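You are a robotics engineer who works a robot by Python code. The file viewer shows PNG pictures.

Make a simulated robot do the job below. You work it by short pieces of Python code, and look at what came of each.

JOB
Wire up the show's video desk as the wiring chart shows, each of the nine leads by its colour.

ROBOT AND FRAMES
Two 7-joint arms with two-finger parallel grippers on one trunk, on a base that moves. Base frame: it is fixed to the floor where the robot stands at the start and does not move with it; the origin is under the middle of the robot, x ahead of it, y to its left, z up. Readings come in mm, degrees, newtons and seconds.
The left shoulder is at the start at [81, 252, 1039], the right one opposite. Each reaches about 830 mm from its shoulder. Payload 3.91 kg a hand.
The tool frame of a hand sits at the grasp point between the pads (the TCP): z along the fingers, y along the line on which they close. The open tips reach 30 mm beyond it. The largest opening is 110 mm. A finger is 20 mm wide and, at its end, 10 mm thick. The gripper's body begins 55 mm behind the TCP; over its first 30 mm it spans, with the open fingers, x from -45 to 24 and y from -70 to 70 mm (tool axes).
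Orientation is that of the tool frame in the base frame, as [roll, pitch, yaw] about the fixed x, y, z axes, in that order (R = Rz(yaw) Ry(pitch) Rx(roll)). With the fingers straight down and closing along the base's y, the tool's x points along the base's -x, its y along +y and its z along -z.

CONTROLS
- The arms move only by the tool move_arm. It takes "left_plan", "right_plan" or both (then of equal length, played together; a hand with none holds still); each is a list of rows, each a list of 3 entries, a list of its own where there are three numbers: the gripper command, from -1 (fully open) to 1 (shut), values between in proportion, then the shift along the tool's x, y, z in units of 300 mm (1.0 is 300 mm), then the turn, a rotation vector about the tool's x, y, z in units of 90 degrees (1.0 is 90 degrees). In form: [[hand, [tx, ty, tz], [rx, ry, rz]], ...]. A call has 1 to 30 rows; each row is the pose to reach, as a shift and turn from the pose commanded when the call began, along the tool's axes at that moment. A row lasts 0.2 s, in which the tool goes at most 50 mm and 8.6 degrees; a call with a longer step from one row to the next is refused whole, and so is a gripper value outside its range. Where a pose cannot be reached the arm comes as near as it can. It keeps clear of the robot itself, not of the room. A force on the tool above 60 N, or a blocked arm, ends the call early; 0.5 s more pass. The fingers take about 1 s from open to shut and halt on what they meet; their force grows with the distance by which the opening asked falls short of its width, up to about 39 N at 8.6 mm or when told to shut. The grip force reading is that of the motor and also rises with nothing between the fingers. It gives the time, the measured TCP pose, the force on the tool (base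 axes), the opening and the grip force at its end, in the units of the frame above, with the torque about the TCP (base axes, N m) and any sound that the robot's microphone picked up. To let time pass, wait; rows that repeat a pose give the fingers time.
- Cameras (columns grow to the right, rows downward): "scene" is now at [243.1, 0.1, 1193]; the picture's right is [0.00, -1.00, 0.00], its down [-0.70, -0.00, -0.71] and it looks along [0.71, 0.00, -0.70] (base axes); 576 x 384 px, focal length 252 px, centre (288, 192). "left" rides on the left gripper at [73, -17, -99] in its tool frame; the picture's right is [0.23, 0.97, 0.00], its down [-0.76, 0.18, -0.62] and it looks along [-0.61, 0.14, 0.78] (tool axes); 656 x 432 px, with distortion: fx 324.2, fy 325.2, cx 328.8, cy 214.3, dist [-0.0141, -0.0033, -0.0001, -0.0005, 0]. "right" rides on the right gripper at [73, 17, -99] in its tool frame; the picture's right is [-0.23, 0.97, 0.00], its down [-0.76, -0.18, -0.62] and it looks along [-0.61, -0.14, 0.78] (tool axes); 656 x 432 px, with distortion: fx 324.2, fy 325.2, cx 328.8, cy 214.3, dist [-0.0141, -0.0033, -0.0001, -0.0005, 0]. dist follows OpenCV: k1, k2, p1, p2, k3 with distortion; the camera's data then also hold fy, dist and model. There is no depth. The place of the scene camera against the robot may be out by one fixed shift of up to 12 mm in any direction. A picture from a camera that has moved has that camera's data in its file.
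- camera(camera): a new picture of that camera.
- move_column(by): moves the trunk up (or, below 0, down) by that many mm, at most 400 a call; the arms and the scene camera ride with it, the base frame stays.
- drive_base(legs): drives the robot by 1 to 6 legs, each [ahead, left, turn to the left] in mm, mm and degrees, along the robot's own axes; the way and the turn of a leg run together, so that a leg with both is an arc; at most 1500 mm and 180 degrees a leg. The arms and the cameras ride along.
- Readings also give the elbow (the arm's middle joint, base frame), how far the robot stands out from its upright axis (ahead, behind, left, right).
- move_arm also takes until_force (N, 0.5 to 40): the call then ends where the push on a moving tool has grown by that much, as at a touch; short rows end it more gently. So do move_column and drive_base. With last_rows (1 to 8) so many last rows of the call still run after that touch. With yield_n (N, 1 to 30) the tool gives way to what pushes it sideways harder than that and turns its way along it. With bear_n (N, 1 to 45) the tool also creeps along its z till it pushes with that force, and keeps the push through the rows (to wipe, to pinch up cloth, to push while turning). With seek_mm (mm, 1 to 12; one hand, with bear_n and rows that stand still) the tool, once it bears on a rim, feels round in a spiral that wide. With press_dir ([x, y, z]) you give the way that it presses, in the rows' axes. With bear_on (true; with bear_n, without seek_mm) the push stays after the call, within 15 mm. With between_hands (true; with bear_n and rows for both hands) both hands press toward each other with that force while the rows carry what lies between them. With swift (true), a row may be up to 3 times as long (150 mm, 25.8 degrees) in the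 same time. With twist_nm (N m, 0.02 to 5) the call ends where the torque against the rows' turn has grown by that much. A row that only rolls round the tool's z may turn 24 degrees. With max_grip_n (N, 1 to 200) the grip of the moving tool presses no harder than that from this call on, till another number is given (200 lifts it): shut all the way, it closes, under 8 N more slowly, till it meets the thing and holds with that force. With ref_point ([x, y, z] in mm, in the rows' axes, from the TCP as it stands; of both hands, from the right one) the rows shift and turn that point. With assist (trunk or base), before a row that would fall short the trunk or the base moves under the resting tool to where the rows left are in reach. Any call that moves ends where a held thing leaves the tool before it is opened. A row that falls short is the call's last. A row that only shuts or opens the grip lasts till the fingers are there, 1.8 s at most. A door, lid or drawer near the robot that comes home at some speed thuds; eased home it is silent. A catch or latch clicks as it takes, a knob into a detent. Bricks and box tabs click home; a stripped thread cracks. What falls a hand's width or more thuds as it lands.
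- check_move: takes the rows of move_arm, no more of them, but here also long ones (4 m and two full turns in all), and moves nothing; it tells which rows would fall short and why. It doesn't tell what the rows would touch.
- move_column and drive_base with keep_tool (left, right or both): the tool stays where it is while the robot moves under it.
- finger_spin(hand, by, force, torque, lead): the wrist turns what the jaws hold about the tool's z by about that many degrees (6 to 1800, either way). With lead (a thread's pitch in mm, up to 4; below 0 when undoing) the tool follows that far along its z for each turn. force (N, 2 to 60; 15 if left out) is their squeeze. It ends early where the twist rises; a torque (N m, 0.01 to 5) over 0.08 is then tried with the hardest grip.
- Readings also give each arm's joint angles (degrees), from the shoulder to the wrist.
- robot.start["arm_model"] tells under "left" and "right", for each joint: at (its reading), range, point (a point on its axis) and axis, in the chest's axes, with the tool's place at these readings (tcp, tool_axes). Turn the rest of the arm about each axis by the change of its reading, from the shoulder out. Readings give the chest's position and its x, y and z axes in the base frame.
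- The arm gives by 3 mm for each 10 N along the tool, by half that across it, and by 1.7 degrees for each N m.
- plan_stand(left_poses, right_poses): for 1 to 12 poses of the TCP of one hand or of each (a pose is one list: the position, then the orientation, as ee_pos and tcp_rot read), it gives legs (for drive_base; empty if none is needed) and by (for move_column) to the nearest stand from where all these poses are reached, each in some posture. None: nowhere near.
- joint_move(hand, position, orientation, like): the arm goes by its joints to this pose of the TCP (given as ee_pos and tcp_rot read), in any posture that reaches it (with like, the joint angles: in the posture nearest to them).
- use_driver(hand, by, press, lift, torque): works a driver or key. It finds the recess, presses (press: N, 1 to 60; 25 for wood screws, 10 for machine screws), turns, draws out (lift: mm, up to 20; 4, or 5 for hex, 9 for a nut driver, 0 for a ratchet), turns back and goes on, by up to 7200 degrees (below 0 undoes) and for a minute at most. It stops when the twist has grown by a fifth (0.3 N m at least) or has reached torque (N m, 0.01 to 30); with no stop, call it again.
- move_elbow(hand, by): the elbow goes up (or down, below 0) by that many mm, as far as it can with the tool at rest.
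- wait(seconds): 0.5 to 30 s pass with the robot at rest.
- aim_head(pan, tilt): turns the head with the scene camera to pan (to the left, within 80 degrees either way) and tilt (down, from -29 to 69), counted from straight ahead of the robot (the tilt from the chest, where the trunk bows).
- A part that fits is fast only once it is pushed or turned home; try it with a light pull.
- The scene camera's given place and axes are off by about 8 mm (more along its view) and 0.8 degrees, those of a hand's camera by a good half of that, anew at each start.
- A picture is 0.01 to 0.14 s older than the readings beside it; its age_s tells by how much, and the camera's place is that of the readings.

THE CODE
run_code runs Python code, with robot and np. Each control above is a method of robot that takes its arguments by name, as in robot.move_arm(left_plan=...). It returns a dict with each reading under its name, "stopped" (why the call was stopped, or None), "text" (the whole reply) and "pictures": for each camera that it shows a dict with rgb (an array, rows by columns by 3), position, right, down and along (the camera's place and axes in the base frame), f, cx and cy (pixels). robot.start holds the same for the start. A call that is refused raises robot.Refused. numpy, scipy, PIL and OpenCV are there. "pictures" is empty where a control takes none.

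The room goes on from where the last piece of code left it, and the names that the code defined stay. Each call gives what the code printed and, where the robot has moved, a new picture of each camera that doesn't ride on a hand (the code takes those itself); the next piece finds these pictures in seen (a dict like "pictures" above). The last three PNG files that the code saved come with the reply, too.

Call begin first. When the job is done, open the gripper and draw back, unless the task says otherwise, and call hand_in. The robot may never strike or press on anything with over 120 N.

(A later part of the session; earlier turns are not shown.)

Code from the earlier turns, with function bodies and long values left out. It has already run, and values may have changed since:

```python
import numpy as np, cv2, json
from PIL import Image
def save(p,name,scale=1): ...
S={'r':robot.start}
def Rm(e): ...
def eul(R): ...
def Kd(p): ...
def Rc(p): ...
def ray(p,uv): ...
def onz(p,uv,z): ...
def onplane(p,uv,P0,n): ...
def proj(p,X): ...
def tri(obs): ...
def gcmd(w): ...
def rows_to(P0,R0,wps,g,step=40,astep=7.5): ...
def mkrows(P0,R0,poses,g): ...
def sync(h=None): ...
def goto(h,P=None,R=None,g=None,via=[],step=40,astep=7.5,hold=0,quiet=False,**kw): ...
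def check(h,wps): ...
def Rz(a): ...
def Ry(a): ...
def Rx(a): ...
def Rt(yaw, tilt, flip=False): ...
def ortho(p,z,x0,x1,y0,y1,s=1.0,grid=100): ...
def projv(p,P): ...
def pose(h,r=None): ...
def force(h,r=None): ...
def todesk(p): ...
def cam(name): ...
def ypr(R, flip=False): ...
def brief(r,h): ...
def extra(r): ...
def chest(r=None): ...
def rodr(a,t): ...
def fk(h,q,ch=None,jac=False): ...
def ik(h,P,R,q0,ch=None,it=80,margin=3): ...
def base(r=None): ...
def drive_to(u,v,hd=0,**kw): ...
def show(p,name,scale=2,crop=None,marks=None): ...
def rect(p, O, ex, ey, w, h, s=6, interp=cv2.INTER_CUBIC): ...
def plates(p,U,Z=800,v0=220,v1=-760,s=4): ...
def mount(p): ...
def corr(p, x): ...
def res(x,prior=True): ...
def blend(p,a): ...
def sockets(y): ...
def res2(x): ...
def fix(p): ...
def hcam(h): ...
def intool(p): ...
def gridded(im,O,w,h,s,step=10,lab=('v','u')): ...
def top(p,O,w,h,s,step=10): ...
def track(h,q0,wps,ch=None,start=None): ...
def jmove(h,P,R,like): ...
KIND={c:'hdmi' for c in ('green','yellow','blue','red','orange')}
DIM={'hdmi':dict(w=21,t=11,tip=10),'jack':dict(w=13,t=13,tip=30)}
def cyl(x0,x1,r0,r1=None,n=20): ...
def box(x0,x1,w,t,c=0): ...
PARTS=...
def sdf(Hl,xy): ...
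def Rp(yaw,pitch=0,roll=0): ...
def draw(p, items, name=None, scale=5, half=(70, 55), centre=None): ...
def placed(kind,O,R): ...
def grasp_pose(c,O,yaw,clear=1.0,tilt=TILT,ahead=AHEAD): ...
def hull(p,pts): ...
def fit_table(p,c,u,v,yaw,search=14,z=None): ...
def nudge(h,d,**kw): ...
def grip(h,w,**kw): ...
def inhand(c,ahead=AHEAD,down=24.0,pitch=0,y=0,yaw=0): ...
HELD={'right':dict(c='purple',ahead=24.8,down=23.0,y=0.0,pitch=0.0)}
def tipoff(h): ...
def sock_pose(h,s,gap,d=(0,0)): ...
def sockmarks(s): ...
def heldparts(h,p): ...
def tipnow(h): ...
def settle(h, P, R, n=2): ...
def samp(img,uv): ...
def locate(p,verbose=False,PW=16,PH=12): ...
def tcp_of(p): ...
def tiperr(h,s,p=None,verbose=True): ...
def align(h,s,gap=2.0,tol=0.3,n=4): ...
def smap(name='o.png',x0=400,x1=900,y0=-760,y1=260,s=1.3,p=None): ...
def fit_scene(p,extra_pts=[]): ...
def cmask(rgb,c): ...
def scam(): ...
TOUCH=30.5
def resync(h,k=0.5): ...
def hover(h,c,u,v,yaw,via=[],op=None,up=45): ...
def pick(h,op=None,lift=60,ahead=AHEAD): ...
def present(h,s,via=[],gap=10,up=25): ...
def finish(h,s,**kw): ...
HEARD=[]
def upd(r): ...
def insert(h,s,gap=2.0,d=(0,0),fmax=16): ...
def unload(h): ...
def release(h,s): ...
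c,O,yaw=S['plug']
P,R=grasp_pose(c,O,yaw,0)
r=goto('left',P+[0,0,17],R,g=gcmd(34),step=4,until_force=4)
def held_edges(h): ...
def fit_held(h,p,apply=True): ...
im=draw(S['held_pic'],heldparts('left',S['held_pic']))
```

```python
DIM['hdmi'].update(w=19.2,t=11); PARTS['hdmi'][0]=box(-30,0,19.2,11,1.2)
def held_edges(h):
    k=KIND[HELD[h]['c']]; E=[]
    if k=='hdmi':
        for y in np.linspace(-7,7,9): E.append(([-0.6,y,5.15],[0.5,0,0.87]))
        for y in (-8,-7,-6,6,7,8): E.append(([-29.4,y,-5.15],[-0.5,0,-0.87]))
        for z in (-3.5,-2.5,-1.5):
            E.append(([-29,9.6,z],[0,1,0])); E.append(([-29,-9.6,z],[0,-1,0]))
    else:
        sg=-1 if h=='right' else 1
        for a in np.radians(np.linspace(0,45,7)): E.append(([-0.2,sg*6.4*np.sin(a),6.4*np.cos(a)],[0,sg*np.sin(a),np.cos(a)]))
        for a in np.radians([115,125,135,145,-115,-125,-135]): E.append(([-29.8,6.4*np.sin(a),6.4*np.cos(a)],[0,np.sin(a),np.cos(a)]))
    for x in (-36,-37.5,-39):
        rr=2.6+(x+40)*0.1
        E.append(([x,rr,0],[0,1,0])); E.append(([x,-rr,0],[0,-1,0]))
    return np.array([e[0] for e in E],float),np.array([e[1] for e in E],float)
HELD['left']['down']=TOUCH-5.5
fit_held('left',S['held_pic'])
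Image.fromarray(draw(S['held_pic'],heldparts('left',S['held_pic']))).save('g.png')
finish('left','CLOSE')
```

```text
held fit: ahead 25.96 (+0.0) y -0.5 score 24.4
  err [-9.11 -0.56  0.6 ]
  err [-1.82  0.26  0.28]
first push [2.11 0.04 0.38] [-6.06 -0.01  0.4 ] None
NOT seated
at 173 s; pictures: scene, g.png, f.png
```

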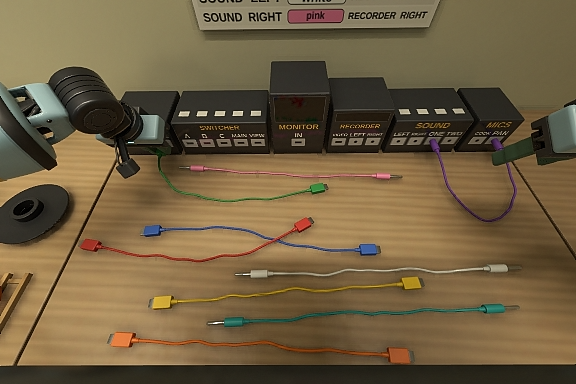

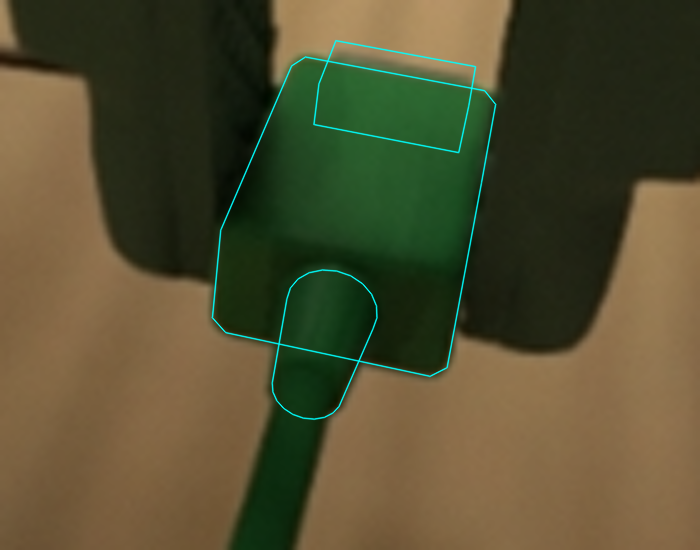

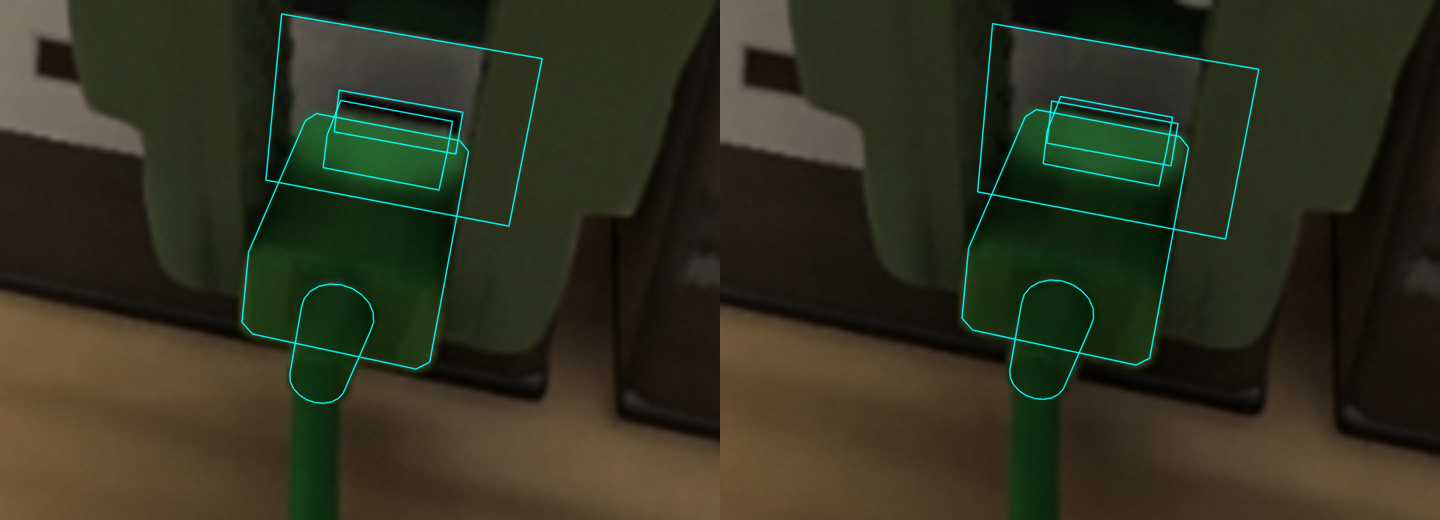

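```python
r=nudge('left',[3,0,0],step=0.8,until_force=8,hold=1)
e,p=tiperr('left','CLOSE')
draw(p,heldparts('left',p)+sockmarks('CLOSE'),'f.png',scale=5,half=(90,65));
```

```text
left pos [828.52  92.99 825.9 ] ytr [-0.3 24.7  0.3] F [-9.29 -0.17  0.4 ] w 18.8 g 38.4 J [115  52 -92  98  65 -67  52] | stop: None
locate 214 [-0.88 -0.53 -0.08  0.12] 0.0428832803915941
tip by picture [ 3.58 -0.19  0.31] plug yaw,pitch down,roll [-0.22  0.31  0.23]
at 175 s; pictures: scene, f.png
```

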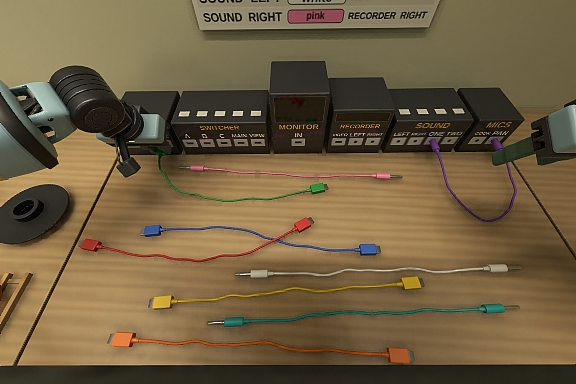

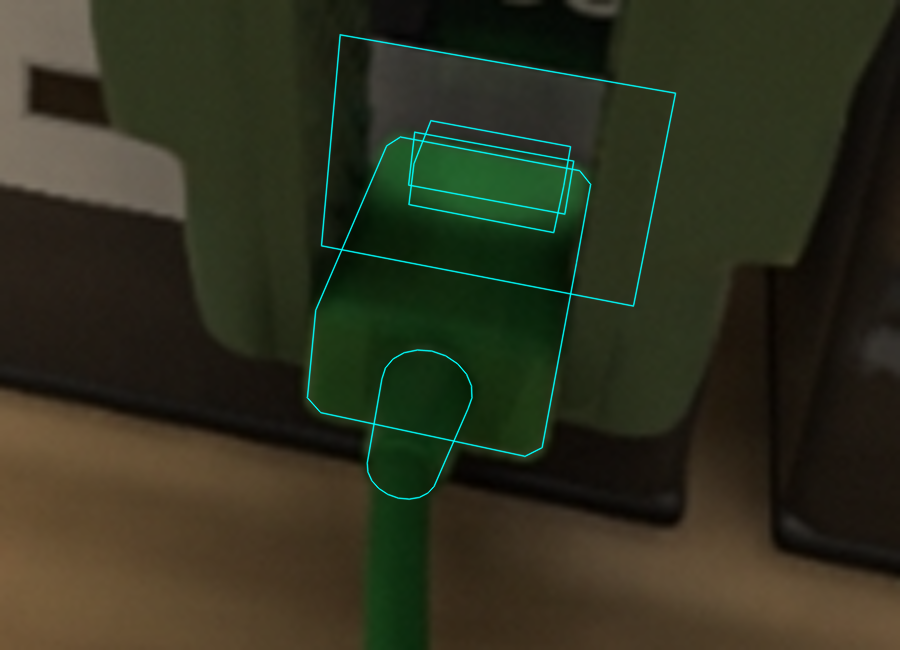

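```python
r=nudge('left',[12,0,0],step=0.8,until_force=16,hold=1)
e,p=tiperr('left','CLOSE')
draw(p,heldparts('left',p)+sockmarks('CLOSE'),'f.png',scale=5,half=(90,65));
```

```text
>> 178.0 heard: snap
['heard: snap']
!! short 9.666670903914783 
left pos [833.21  91.99 825.5 ] ytr [-0.3 23.9  0.2] F [-22.11  -0.53   1.5 ] w 18.8 g 39.3 J [115  50 -92  96  66 -67  50] | stop: None
locate 211 [ 0.39 -0.03  0.93  0.18] 0.18683685291128402
tip by picture [ 8.8  -0.67  0.64] plug yaw,pitch down,roll [-0.19  1.09  0.22]
at 178 s; pictures: scene, f.png
```

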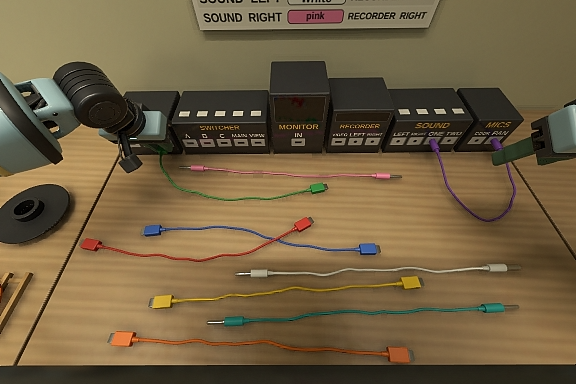

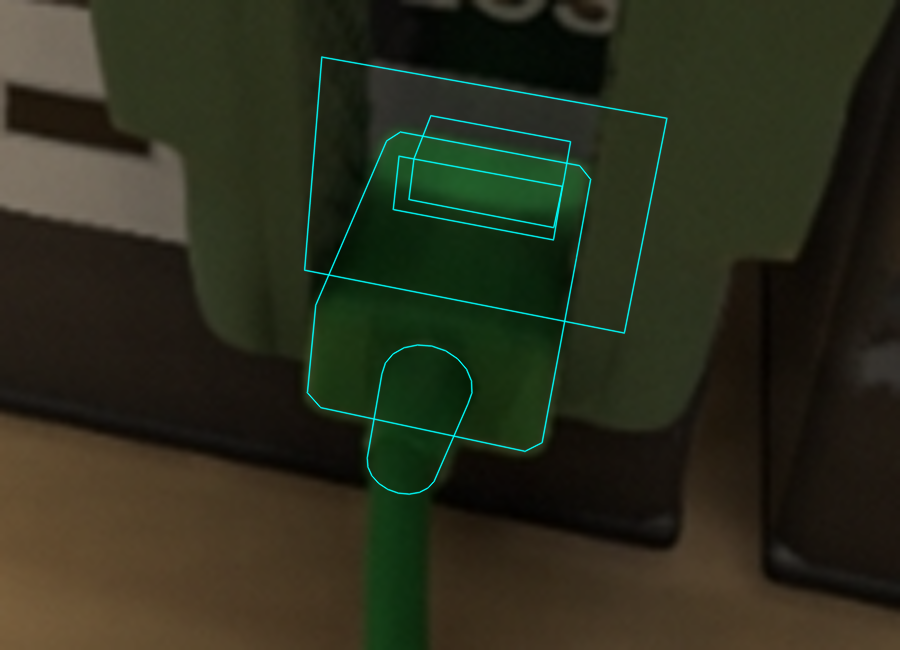

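```python
im=release('left','CLOSE'); Image.fromarray(im).save('g.png')
r=goto('left',[700,60,920],Rt(0,25))
ps=smap(x0=550)
```

```text
unloaded [-3.38 -0.84  0.1 ]
left pos [792.4   94.54 868.2 ] ytr [-0.3 25.7  0.2] F [-0.6  -0.78  0.7 ] w 59.9 g 0.0 J [120  57 -91 108  67 -72  55] | stop: None
left pos [700.97  63.34 916.7 ] ytr [-0.3 25.7  0.2] F [0.14 0.17 0.3 ] w 59.9 g 0.1 J [123  63 -87 129  69 -83  68] | stop: None
at 186 s; pictures: scene, h.png, g.png, o.png
```

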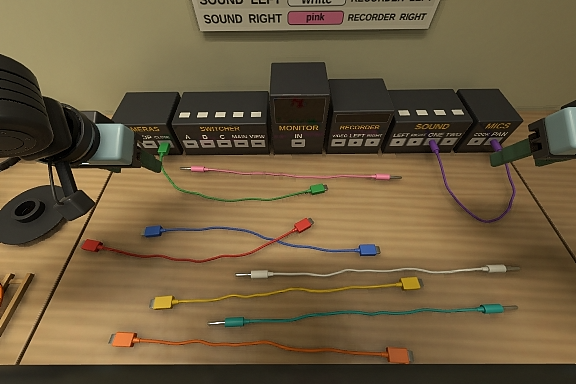

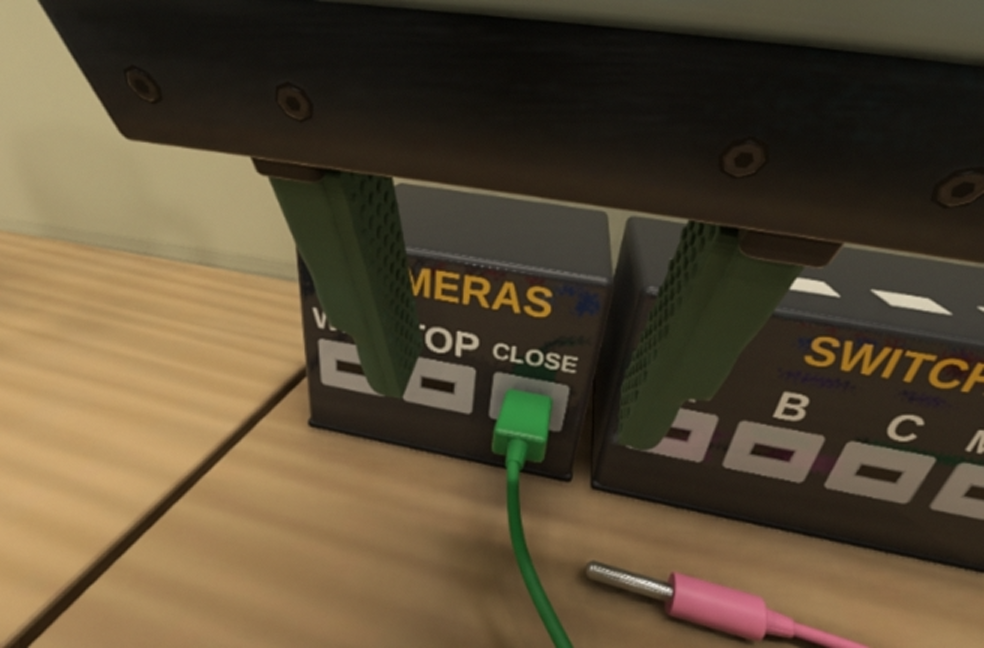

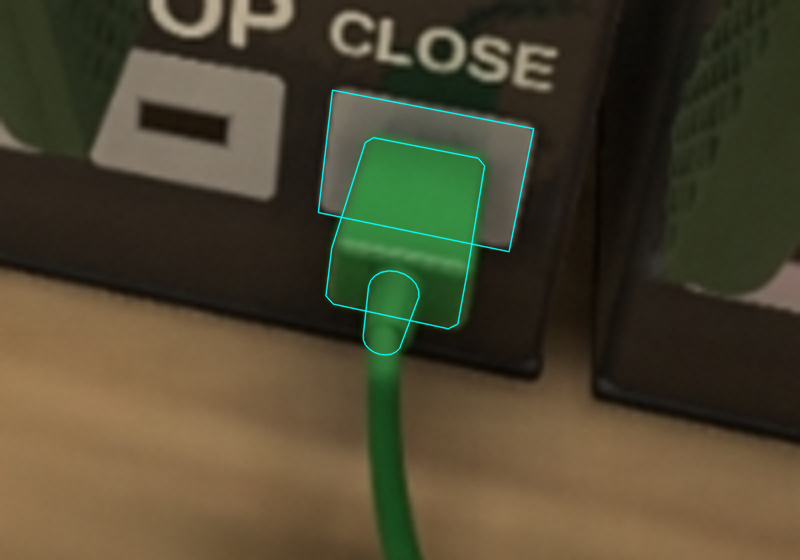

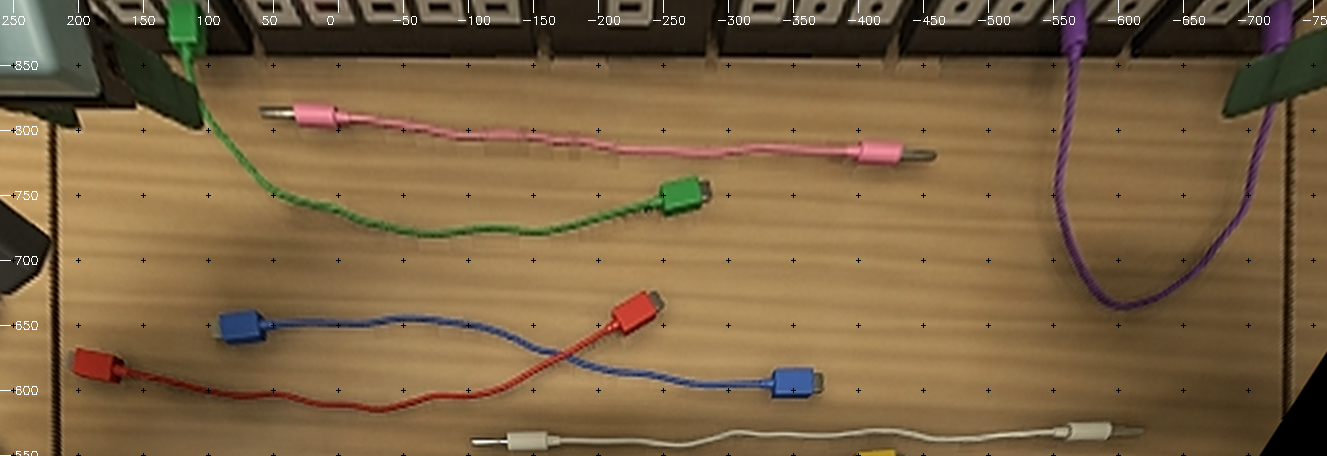

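```python
def insert(h,s,gap=2.0,d=(0,0),fmax=15):
    k=KIND[HELD[h]['c']]; L=DIM[k]['tip']; n0=len(HEARD)
    for i in range(5):
        e,p=tiperr(h,s,verbose=False); e=e-[0,d[0],d[1]]; print('  err',e)
        if max(abs(e[1]),abs(e[2]))<0.35 and abs(e[0]+gap)<1.5: break
        if i==4: break
        nudge(h,[-gap-e[0],-e[1]*0.9,-e[2]*0.9],hold=2,step=5,quiet=True)
    im0=draw(p,heldparts(h,p)+sockmarks(s),scale=4,half=(90,65))
    r=nudge(h,[-e[0]+(12 if k=='jack' else 6.5),0,0],step=0.8,until_force=7 if k=='jack' else 10,quiet=True,hold=1)
    e,p=tiperr(h,s,verbose=False); print('first push',e,force(h),r['stopped'] and 'stopped')
    if e[0]>1.8:
        r=nudge(h,[min(L-e[0]+(6 if k=='jack' else 8),29),0,0],step=1,until_force=fmax,quiet=True)
        e,p=tiperr(h,s,verbose=False); print('second push',e,force(h),r['stopped'] and 'stopped')
    snap=len(HEARD)>n0
    im1=draw(p,heldparts(h,p)+sockmarks(s),scale=4,half=(90,65))
    S['ims']=[im0,im1]; Image.fromarray(np.hstack(S['ims'])).save('f.png')
    ok=snap and e[0]>L-1.8; print('seated' if ok else 'NOT seated'); return ok
def pickup(h,**kw):
    if not pick(h,**kw): return False
    p=S['held_pic']; fit_held(h,p)
    a_=np.array(Image.open('f.png')); a_[550:,700:]=draw(p,heldparts(h,p)); Image.fromarray(a_).resize((1050,825),Image.LANCZOS).save('f.png'); return True
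im=hover('left','green',749,-264,-79,via=[((700,-120,900),Rt(-45,25))])
pickup('left',op=31)
```

```text
left pos [ 748.92 -251.54  834.3 ] ytr [-79.3  25.2   0.4] F [-0.12 -0.49  0.  ] w 38.7 g 0.1 J [114  16 -90  89  85 -63  -7] | stop: None
green body [ 748.35 -263.4   -77.32] cover 1.0
green body [ 748.54 -263.24  -77.2 ] cover 1.0
!! short 4.470832049553778 ["stopped in row 11 (left hand): the force on the tool changed by as much as was asked; the commanded pose now lies on the row's line, as far along as the tool got"]
touch z 791.1999999999999 stopped
green body [ 748.18 -261.12  -77.51] cover 1.0
plug from TCP (ahead,left,up) [ 25.49   0.51 -25.05] yaw off -0.46717265434189414
left pos [ 744.15 -252.15  791.9 ] ytr [-77.   25.2  -0.1] F [1.03 0.89 0.7 ] w 18.8 g 39.0 J [111  15 -93  88  82 -59  -4] | stop: None
left pos [ 745.16 -251.78  852.6 ] ytr [-76.9  25.2  -0.1] F [0.6  0.78 0.1 ] w 18.8 g 39.1 J [116  16 -89  90  85 -64  -3] | stop: None
held fit: ahead 24.89 (-0.6) y -0.5 score 22.8
at 197 s; pictures: scene, h.png, f.png
```

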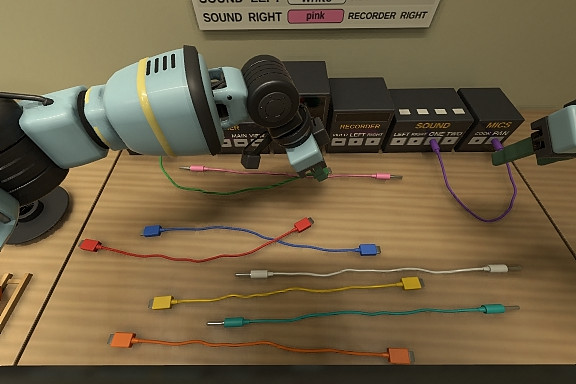

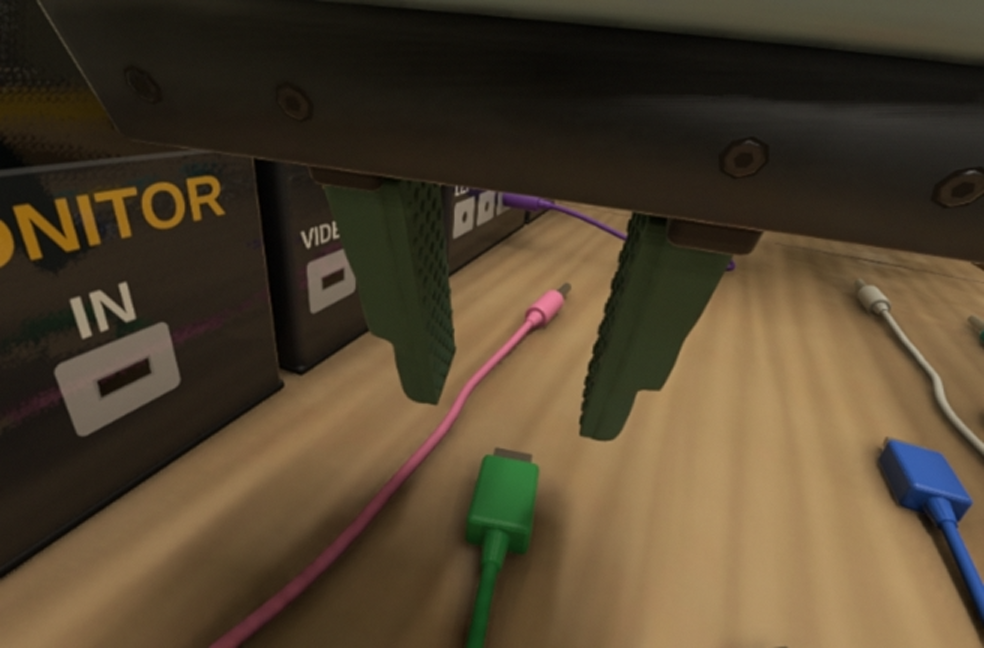

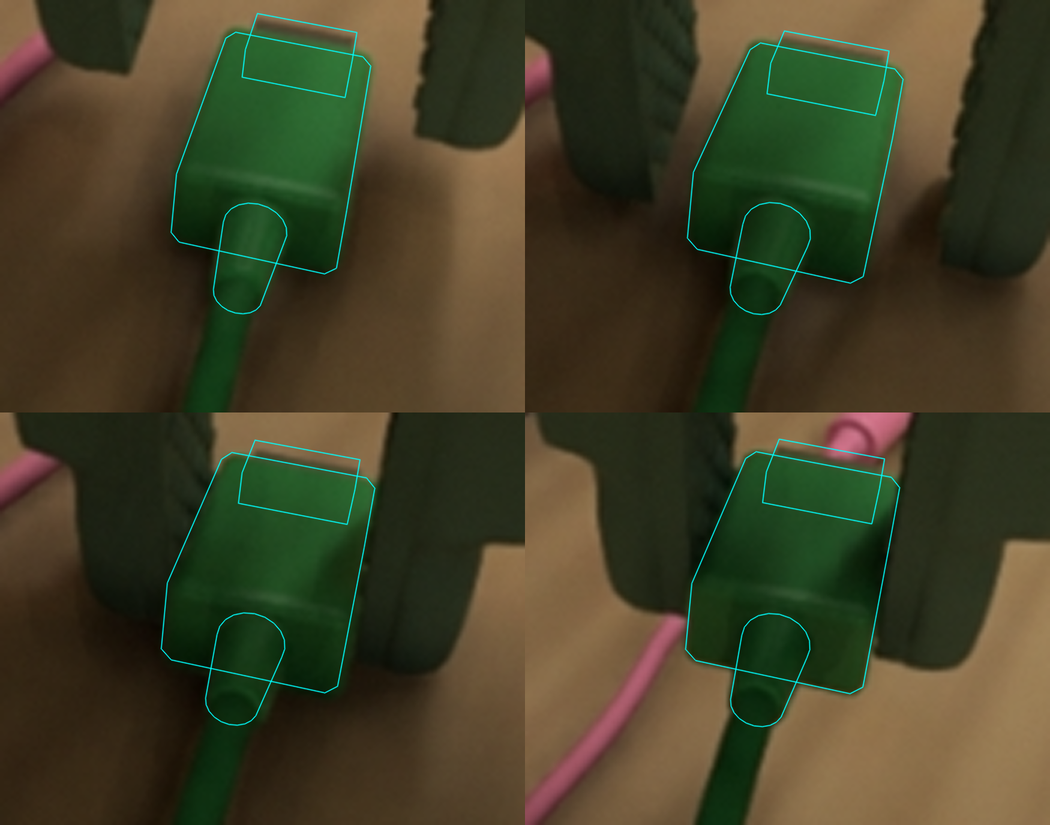

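```python
present('left','A',via=[((765,-150,860),Rt(-45,25)),((800,-50,858),Rt(-10,25))])
if not S['r']['stopped']: finish('left','A')
```

```text
left pos [815.01  31.96 826.1 ] ytr [-0.1 25.   0.2] F [ 0.22 -0.36 -0.8 ] w 18.8 g 38.8 J [115  46 -93 102  62 -71  61] | stop: None
locate 260 [-0.3   0.87  0.05  0.18] 0.17513048083024316
tip by picture [-9.9   0.52  0.94] plug yaw,pitch down,roll [-0.04  0.07  0.17]
  err [-9.89  0.51  0.94]
  err [-2.61 -0.95  0.36]
  err [-1.48  0.    0.37]
  err [-1.53  0.16 -0.81]
  err [-2.51  0.06 -0.9 ]
first push [2.89 0.34 0.61] [-8.7   1.44  1.7 ] None
   >> 212.4 heard: snap
!! short 10.265577459780534 ['heard: snap', "stopped in row 15 (left hand): the force on the tool changed by as much as was asked; the commanded pose now lies on the row's line, as far along as the tool got"]
second push [8.47 0.21 0.53] [-5.2   2.36  3.  ] stopped
seated
unloaded [-2.6   2.46  0.8 ]
left pos [794.32  32.23 868.9 ] ytr [ 0.  25.2  0.2] F [0.48 0.3  0.  ] w 59.8 g 0.1 J [119  49 -90 108  65 -76  63] | stop: None
at 217 s; pictures: scene, h.png, f.png
```

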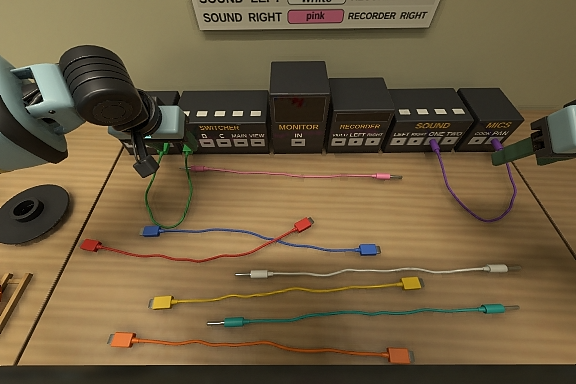

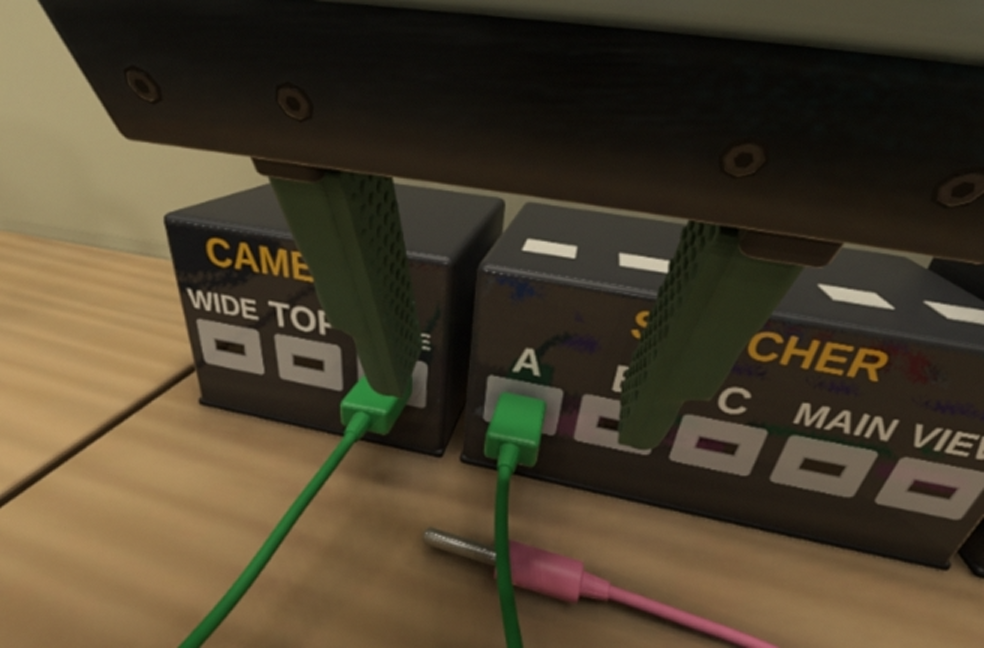

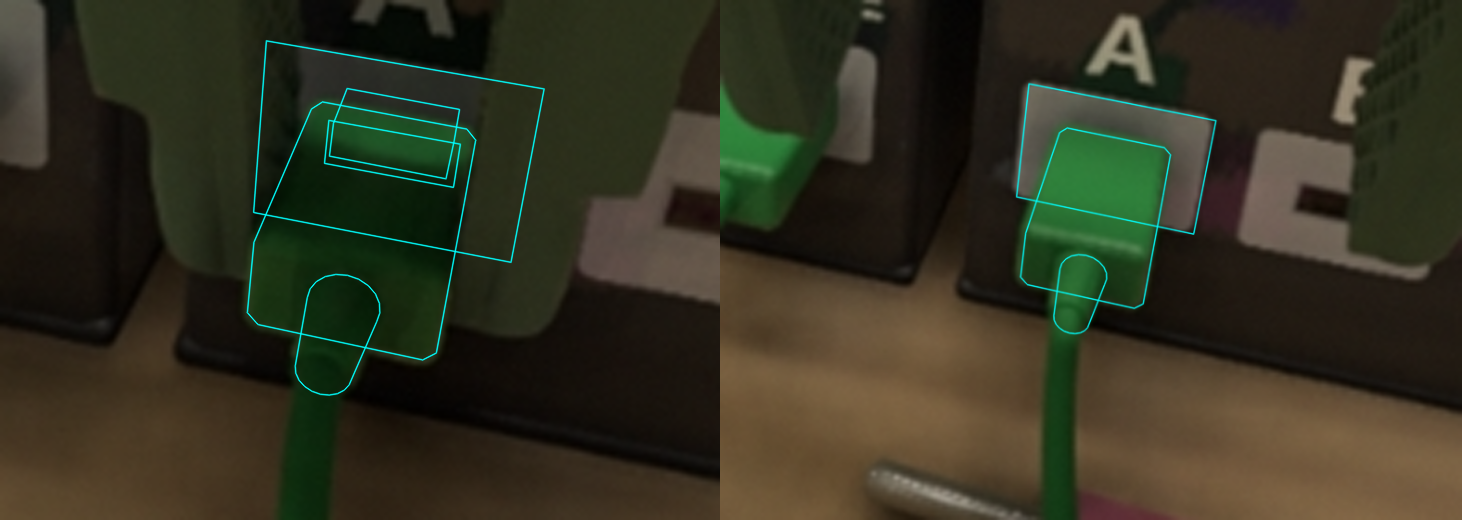

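```python
r=goto('left',[680,160,950],Rt(0,25))
im=hover('right','pink',781,-415,-93.7,via=[((720,-450,920),Rt(-50,25))])
pickup('right')
```

```text
left pos [680.21 161.55 949.3 ] ytr [ 0.1 25.4 -0.3] F [-0.25  0.68 -0.2 ] w 59.8 g 0.0 J [126  80 -83 129  78 -81  50] | stop: None
right pos [ 780.57 -404.11  836.4 ] ytr [-93.9  25.   -0.2] F [0.02 0.51 0.3 ] w 32.7 g 0.1 J [ 122   25  -99   83   79 -103  152] | stop: None
pink body [ 779.52 -414.52  -94.41] cover 0.95
pink body [ 781.11 -414.97  -93.57] cover 0.89
!! short 4.617418721409218 ["stopped in row 9 (right hand): the force on the tool changed by as much as was asked; the commanded pose now lies on the row's line, as far along as the tool got"]
touch z 791.5999999999999 stopped
pink body [ 780.09 -413.7   -93.95] cover 0.84
plug from TCP (ahead,left,up) [ 26.    -0.07 -24.07] yaw off -0.14450414672549527
right pos [ 780.59 -403.6   791.6 ] ytr [-93.8  25.1  -0.1] F [ 0.78 -0.18 -0.7 ] w 12.5 g 39.2 J [ 118   24 -100   82   76 -100  152] | stop: None
right pos [ 780.85 -402.94  851.2 ] ytr [-93.8  25.1  -0.1] F [ 0.01 -0.41 -0.1 ] w 12.5 g 39.5 J [ 122   25  -96   84   79 -106  152] | stop: None
held fit: ahead 26.0 (+0.0) y -0.7 score 11.3
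at 230 s; pictures: scene, h.png, f.png
```

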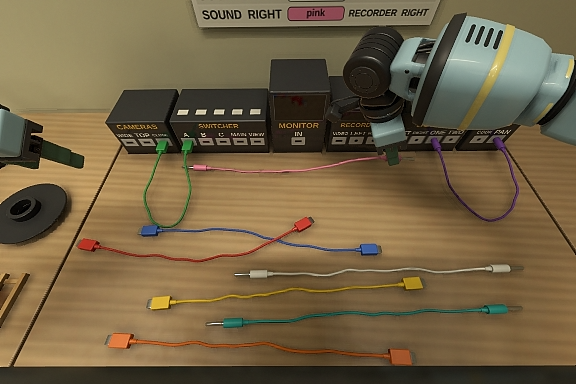

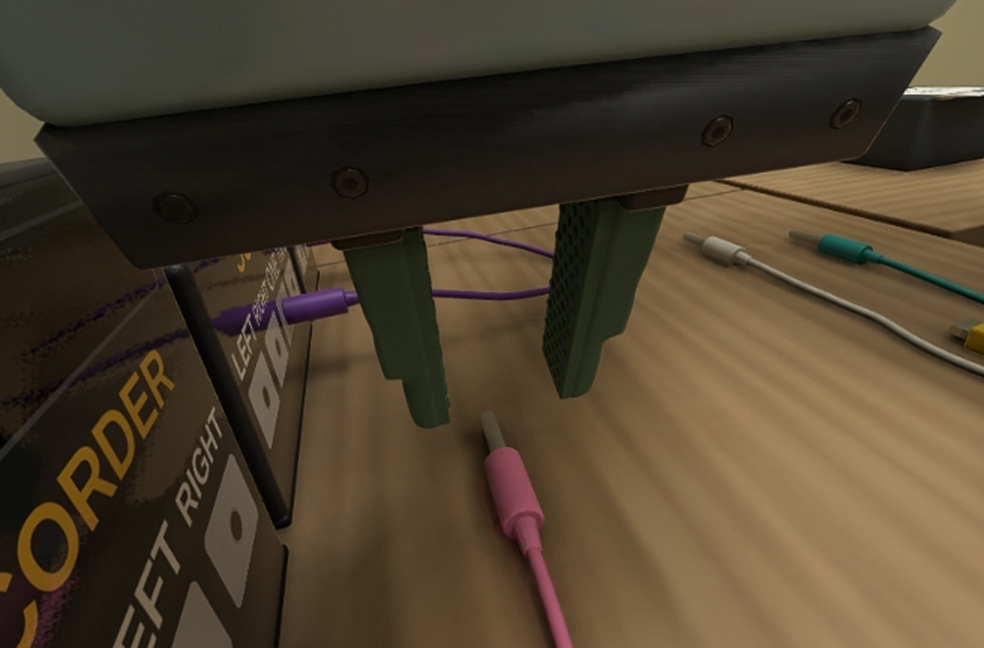

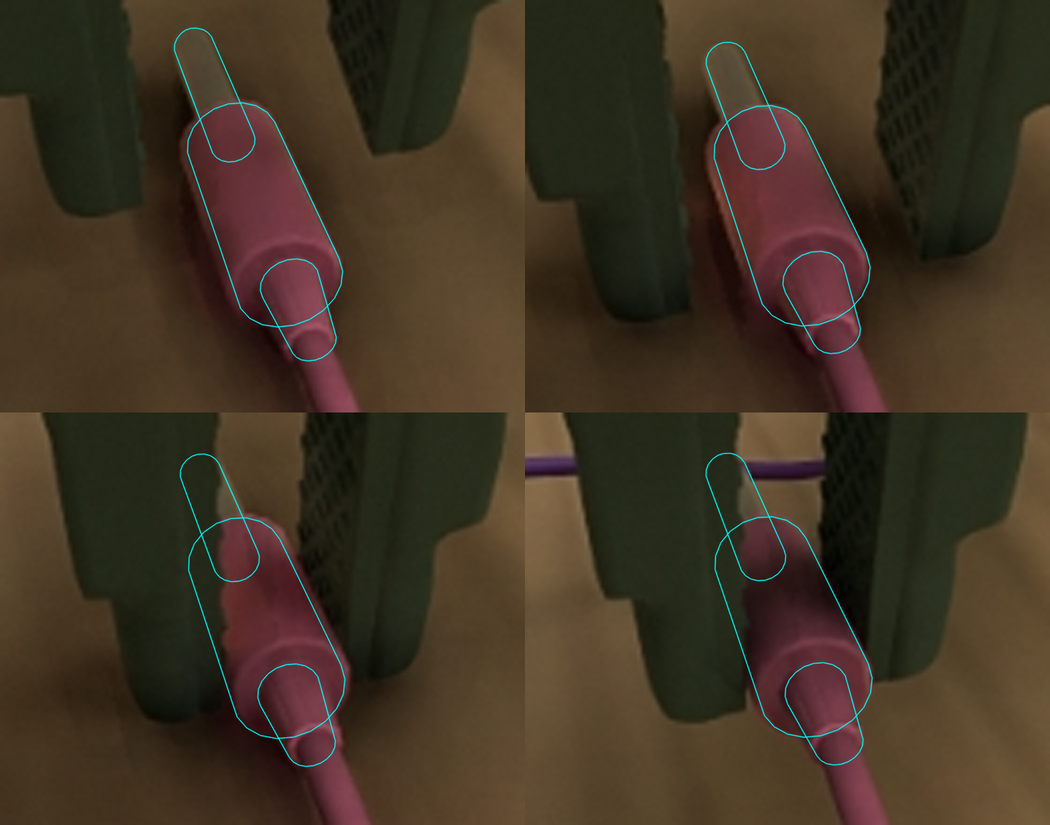

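```python
HELD['right']['y']=-0.5
r=goto('right',[650,-545,850],Rt(-100,25),via=[((690,-420,850),Rt(-100,25))],step=15)
ps=smap(x0=550)
present('right','SR',via=[((720,-520,855),Rt(-40,25))])
```

```text
right pos [ 650.57 -544.16  850.1 ] ytr [-99.8  25.1   0.4] F [-0.34  0.29  0.1 ] w 12.5 g 39.2 J [ 131   57 -108  119   81 -102  161] | stop: None
right pos [ 794.11 -497.22  824.5 ] ytr [ 0.1 25.2 -0.3] F [-0.49  0.12  0.3 ] w 12.5 g 39.3 J [ 125   55 -104  107   66  -63   58] | stop: None
locate 290 [-0.69  0.5  -0.36  0.06] 0.08338422520284894
tip by picture [-9.07  1.05  0.24] plug yaw,pitch down,roll [ 0.   -0.28 -0.25]
at 240 s; pictures: scene, o.png, h.png, f.png
```

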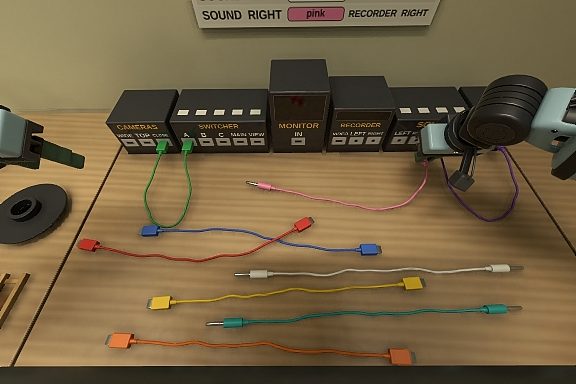

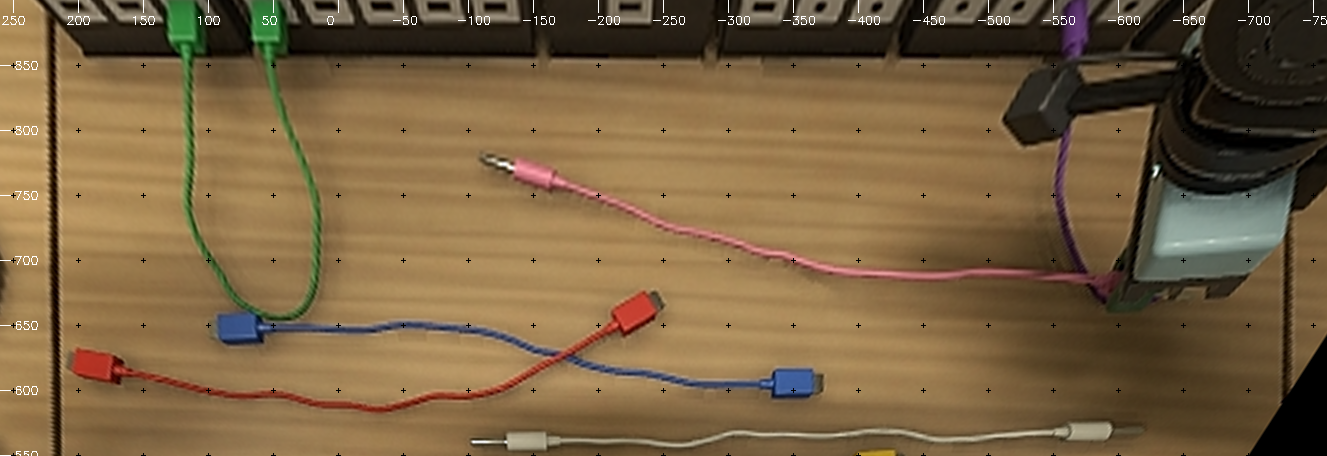

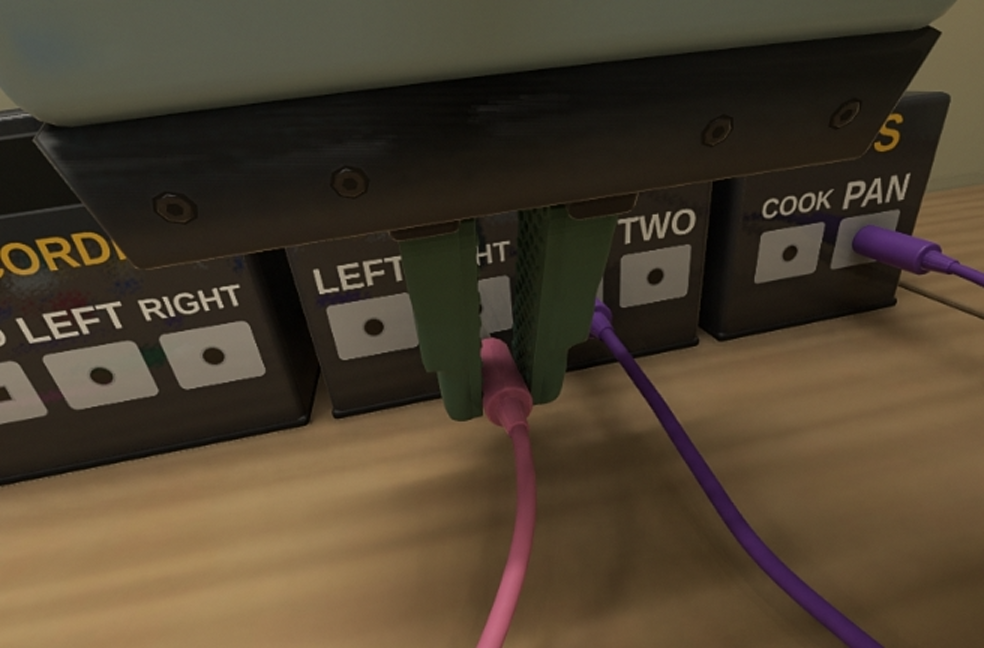

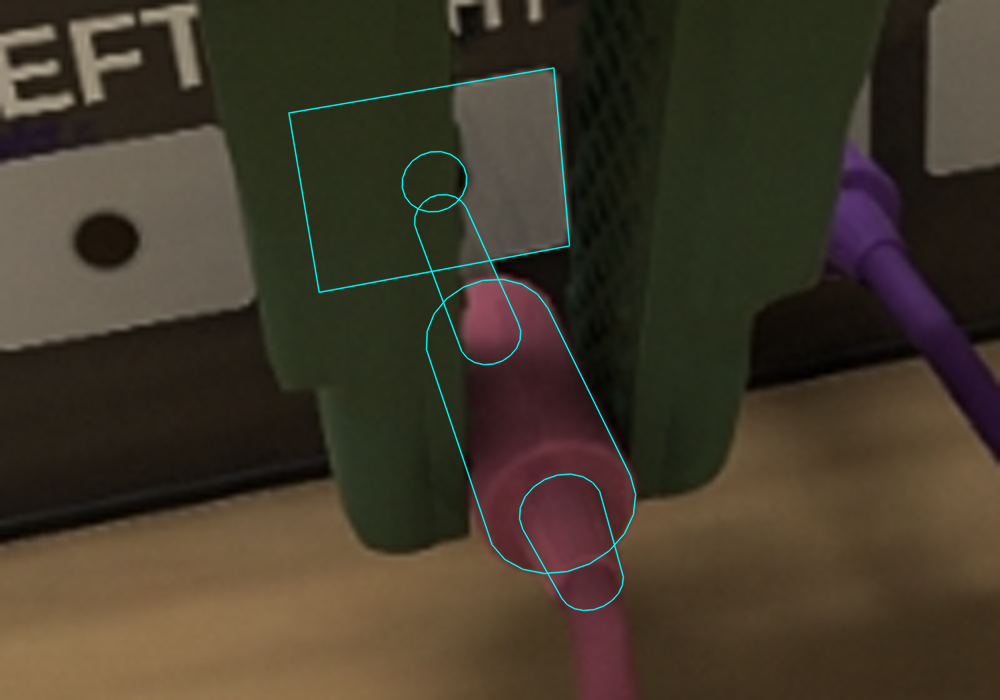

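```python
if finish('right','SR'):
    r=goto('right',[720,-520,920],Rt(0,25)); ps=smap(x0=550)
```

```text
err [-9.07  1.05  0.24]
  err [-2.35 -0.48  0.29]
  err [-2.33 -0.07  0.11]
first push [10.96 -0.16  0.27] [-2.27 -0.49  0.3 ] None
   >> 251.1 heard: snap
!! short 7.874637133502962 ['heard: snap']
second push [30.16 -0.2   0.12] [-15.66  -0.61   2.9 ] None
seated
unloaded [-2.8   0.76 -0.2 ]
right pos [ 793.23 -496.19  868.5 ] ytr [ 0.1 25.2 -0.2] F [-0.66  0.26  0.  ] w 59.7 g 0.2 J [ 127   56 -100  108   70  -69   56] | stop: None
right pos [ 722.43 -519.22  918.6 ] ytr [ 0.2 25.3 -0.2] F [ 0.   0.  -0.5] w 59.7 g 0.1 J [132  68 -96 123  74 -77  56] | stop: None
at 258 s; pictures: scene, h.png, f.png, o.png
```

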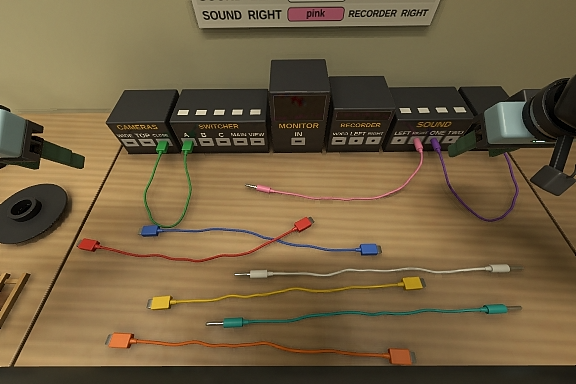

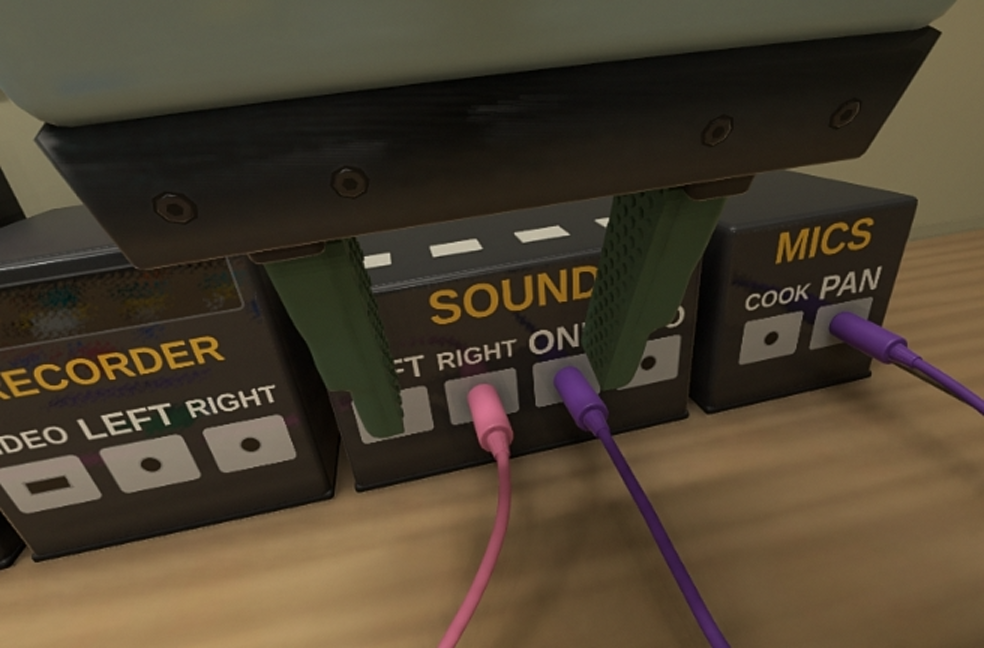

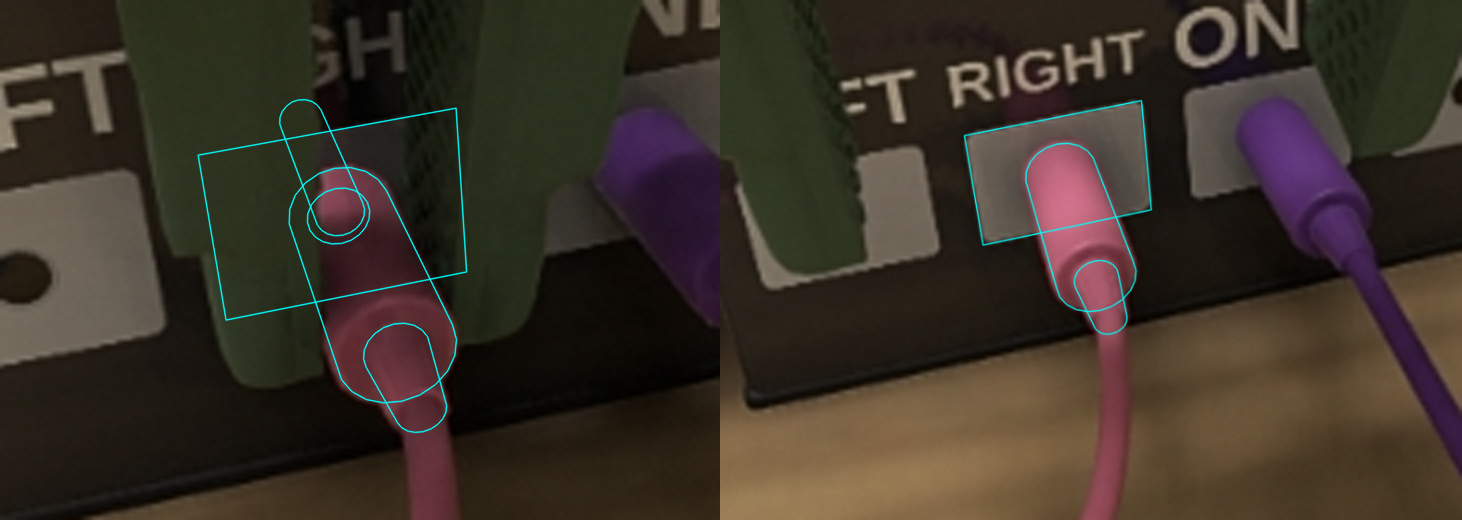

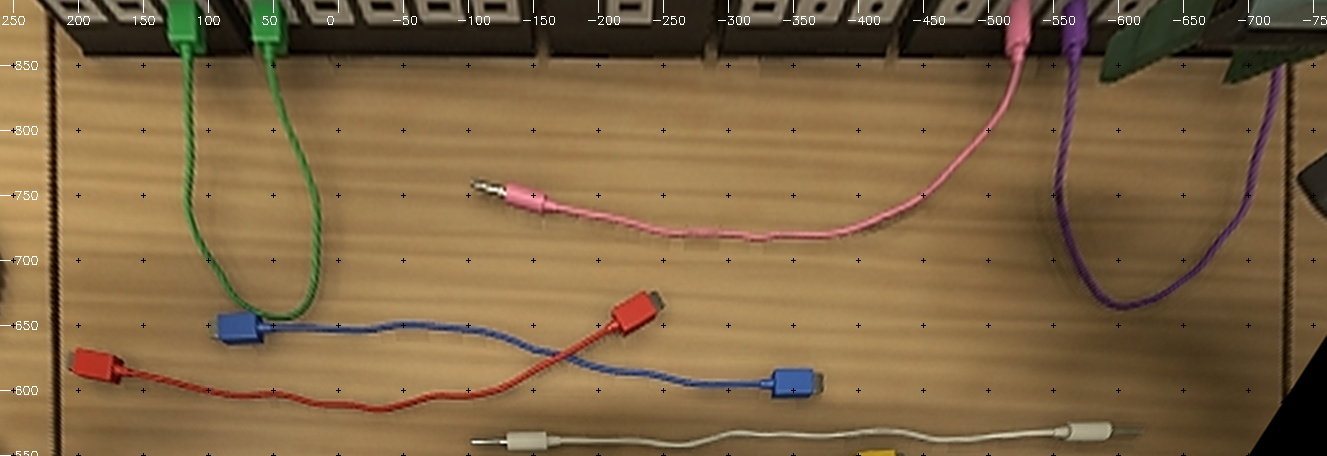

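```python
im=hover('right','pink',747,-144,74,via=[((720,-300,900),Rt(45,25))])
if pickup('right'):
    import shutil; shutil.copy('f.png','g.png')
    present('right','RR',via=[((755,-260,858),Rt(45,25)),((780,-350,856),Rt(10,25))])
```

```text
right pos [ 746.54 -152.94  835.2 ] ytr [73.8 25.  -0.1] F [ 0.05 -0.22 -0.2 ] w 32.7 g 0.1 J [121  16 -97  91  88 -58   1] | stop: None
pink body [ 747.25 -144.01   73.73] cover 0.93
pink body [ 747.71 -143.47   74.43] cover 0.9
!! short 3.589897825024326 ["stopped in row 10 (right hand): the force on the tool changed by as much as was asked; the commanded pose now lies on the row's line, as far along as the tool got"]
touch z 790.3999999999999 stopped
pink body [ 746.29 -143.64   74.66] cover 0.89
plug from TCP (ahead,left,up) [ 27.07   1.53 -24.09] yaw off 0.09990915479716023
right pos [ 744.54 -156.17  790.4 ] ytr [74.6 25.2  0. ] F [0.29 0.34 0.5 ] w 12.7 g 39.1 J [116  16 -99  89  84 -54   0] | stop: None
right pos [ 746.13 -155.52  852.3 ] ytr [74.6 25.2  0. ] F [ 0.05  0.19 -0.4 ] w 12.7 g 38.8 J [121  17 -95  92  88 -60   0] | stop: None
held fit: ahead 25.87 (-1.2) y -0.6 score 21.2
right pos [ 792.27 -396.8   825.2 ] ytr [ 0.1 24.8 -0.1] F [-0.7  -0.35 -0.2 ] w 12.7 g 38.7 J [ 123   42 -102  106   63  -69   71] | stop: None
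locate 240 [-0.51  0.03 -0.93  0.08] 0.10310711512313746
tip by picture [-10.33   0.48   0.42] plug yaw,pitch down,roll [ 0.02  0.16 -0.08]
at 275 s; pictures: scene, g.png, h.png, f.png
```

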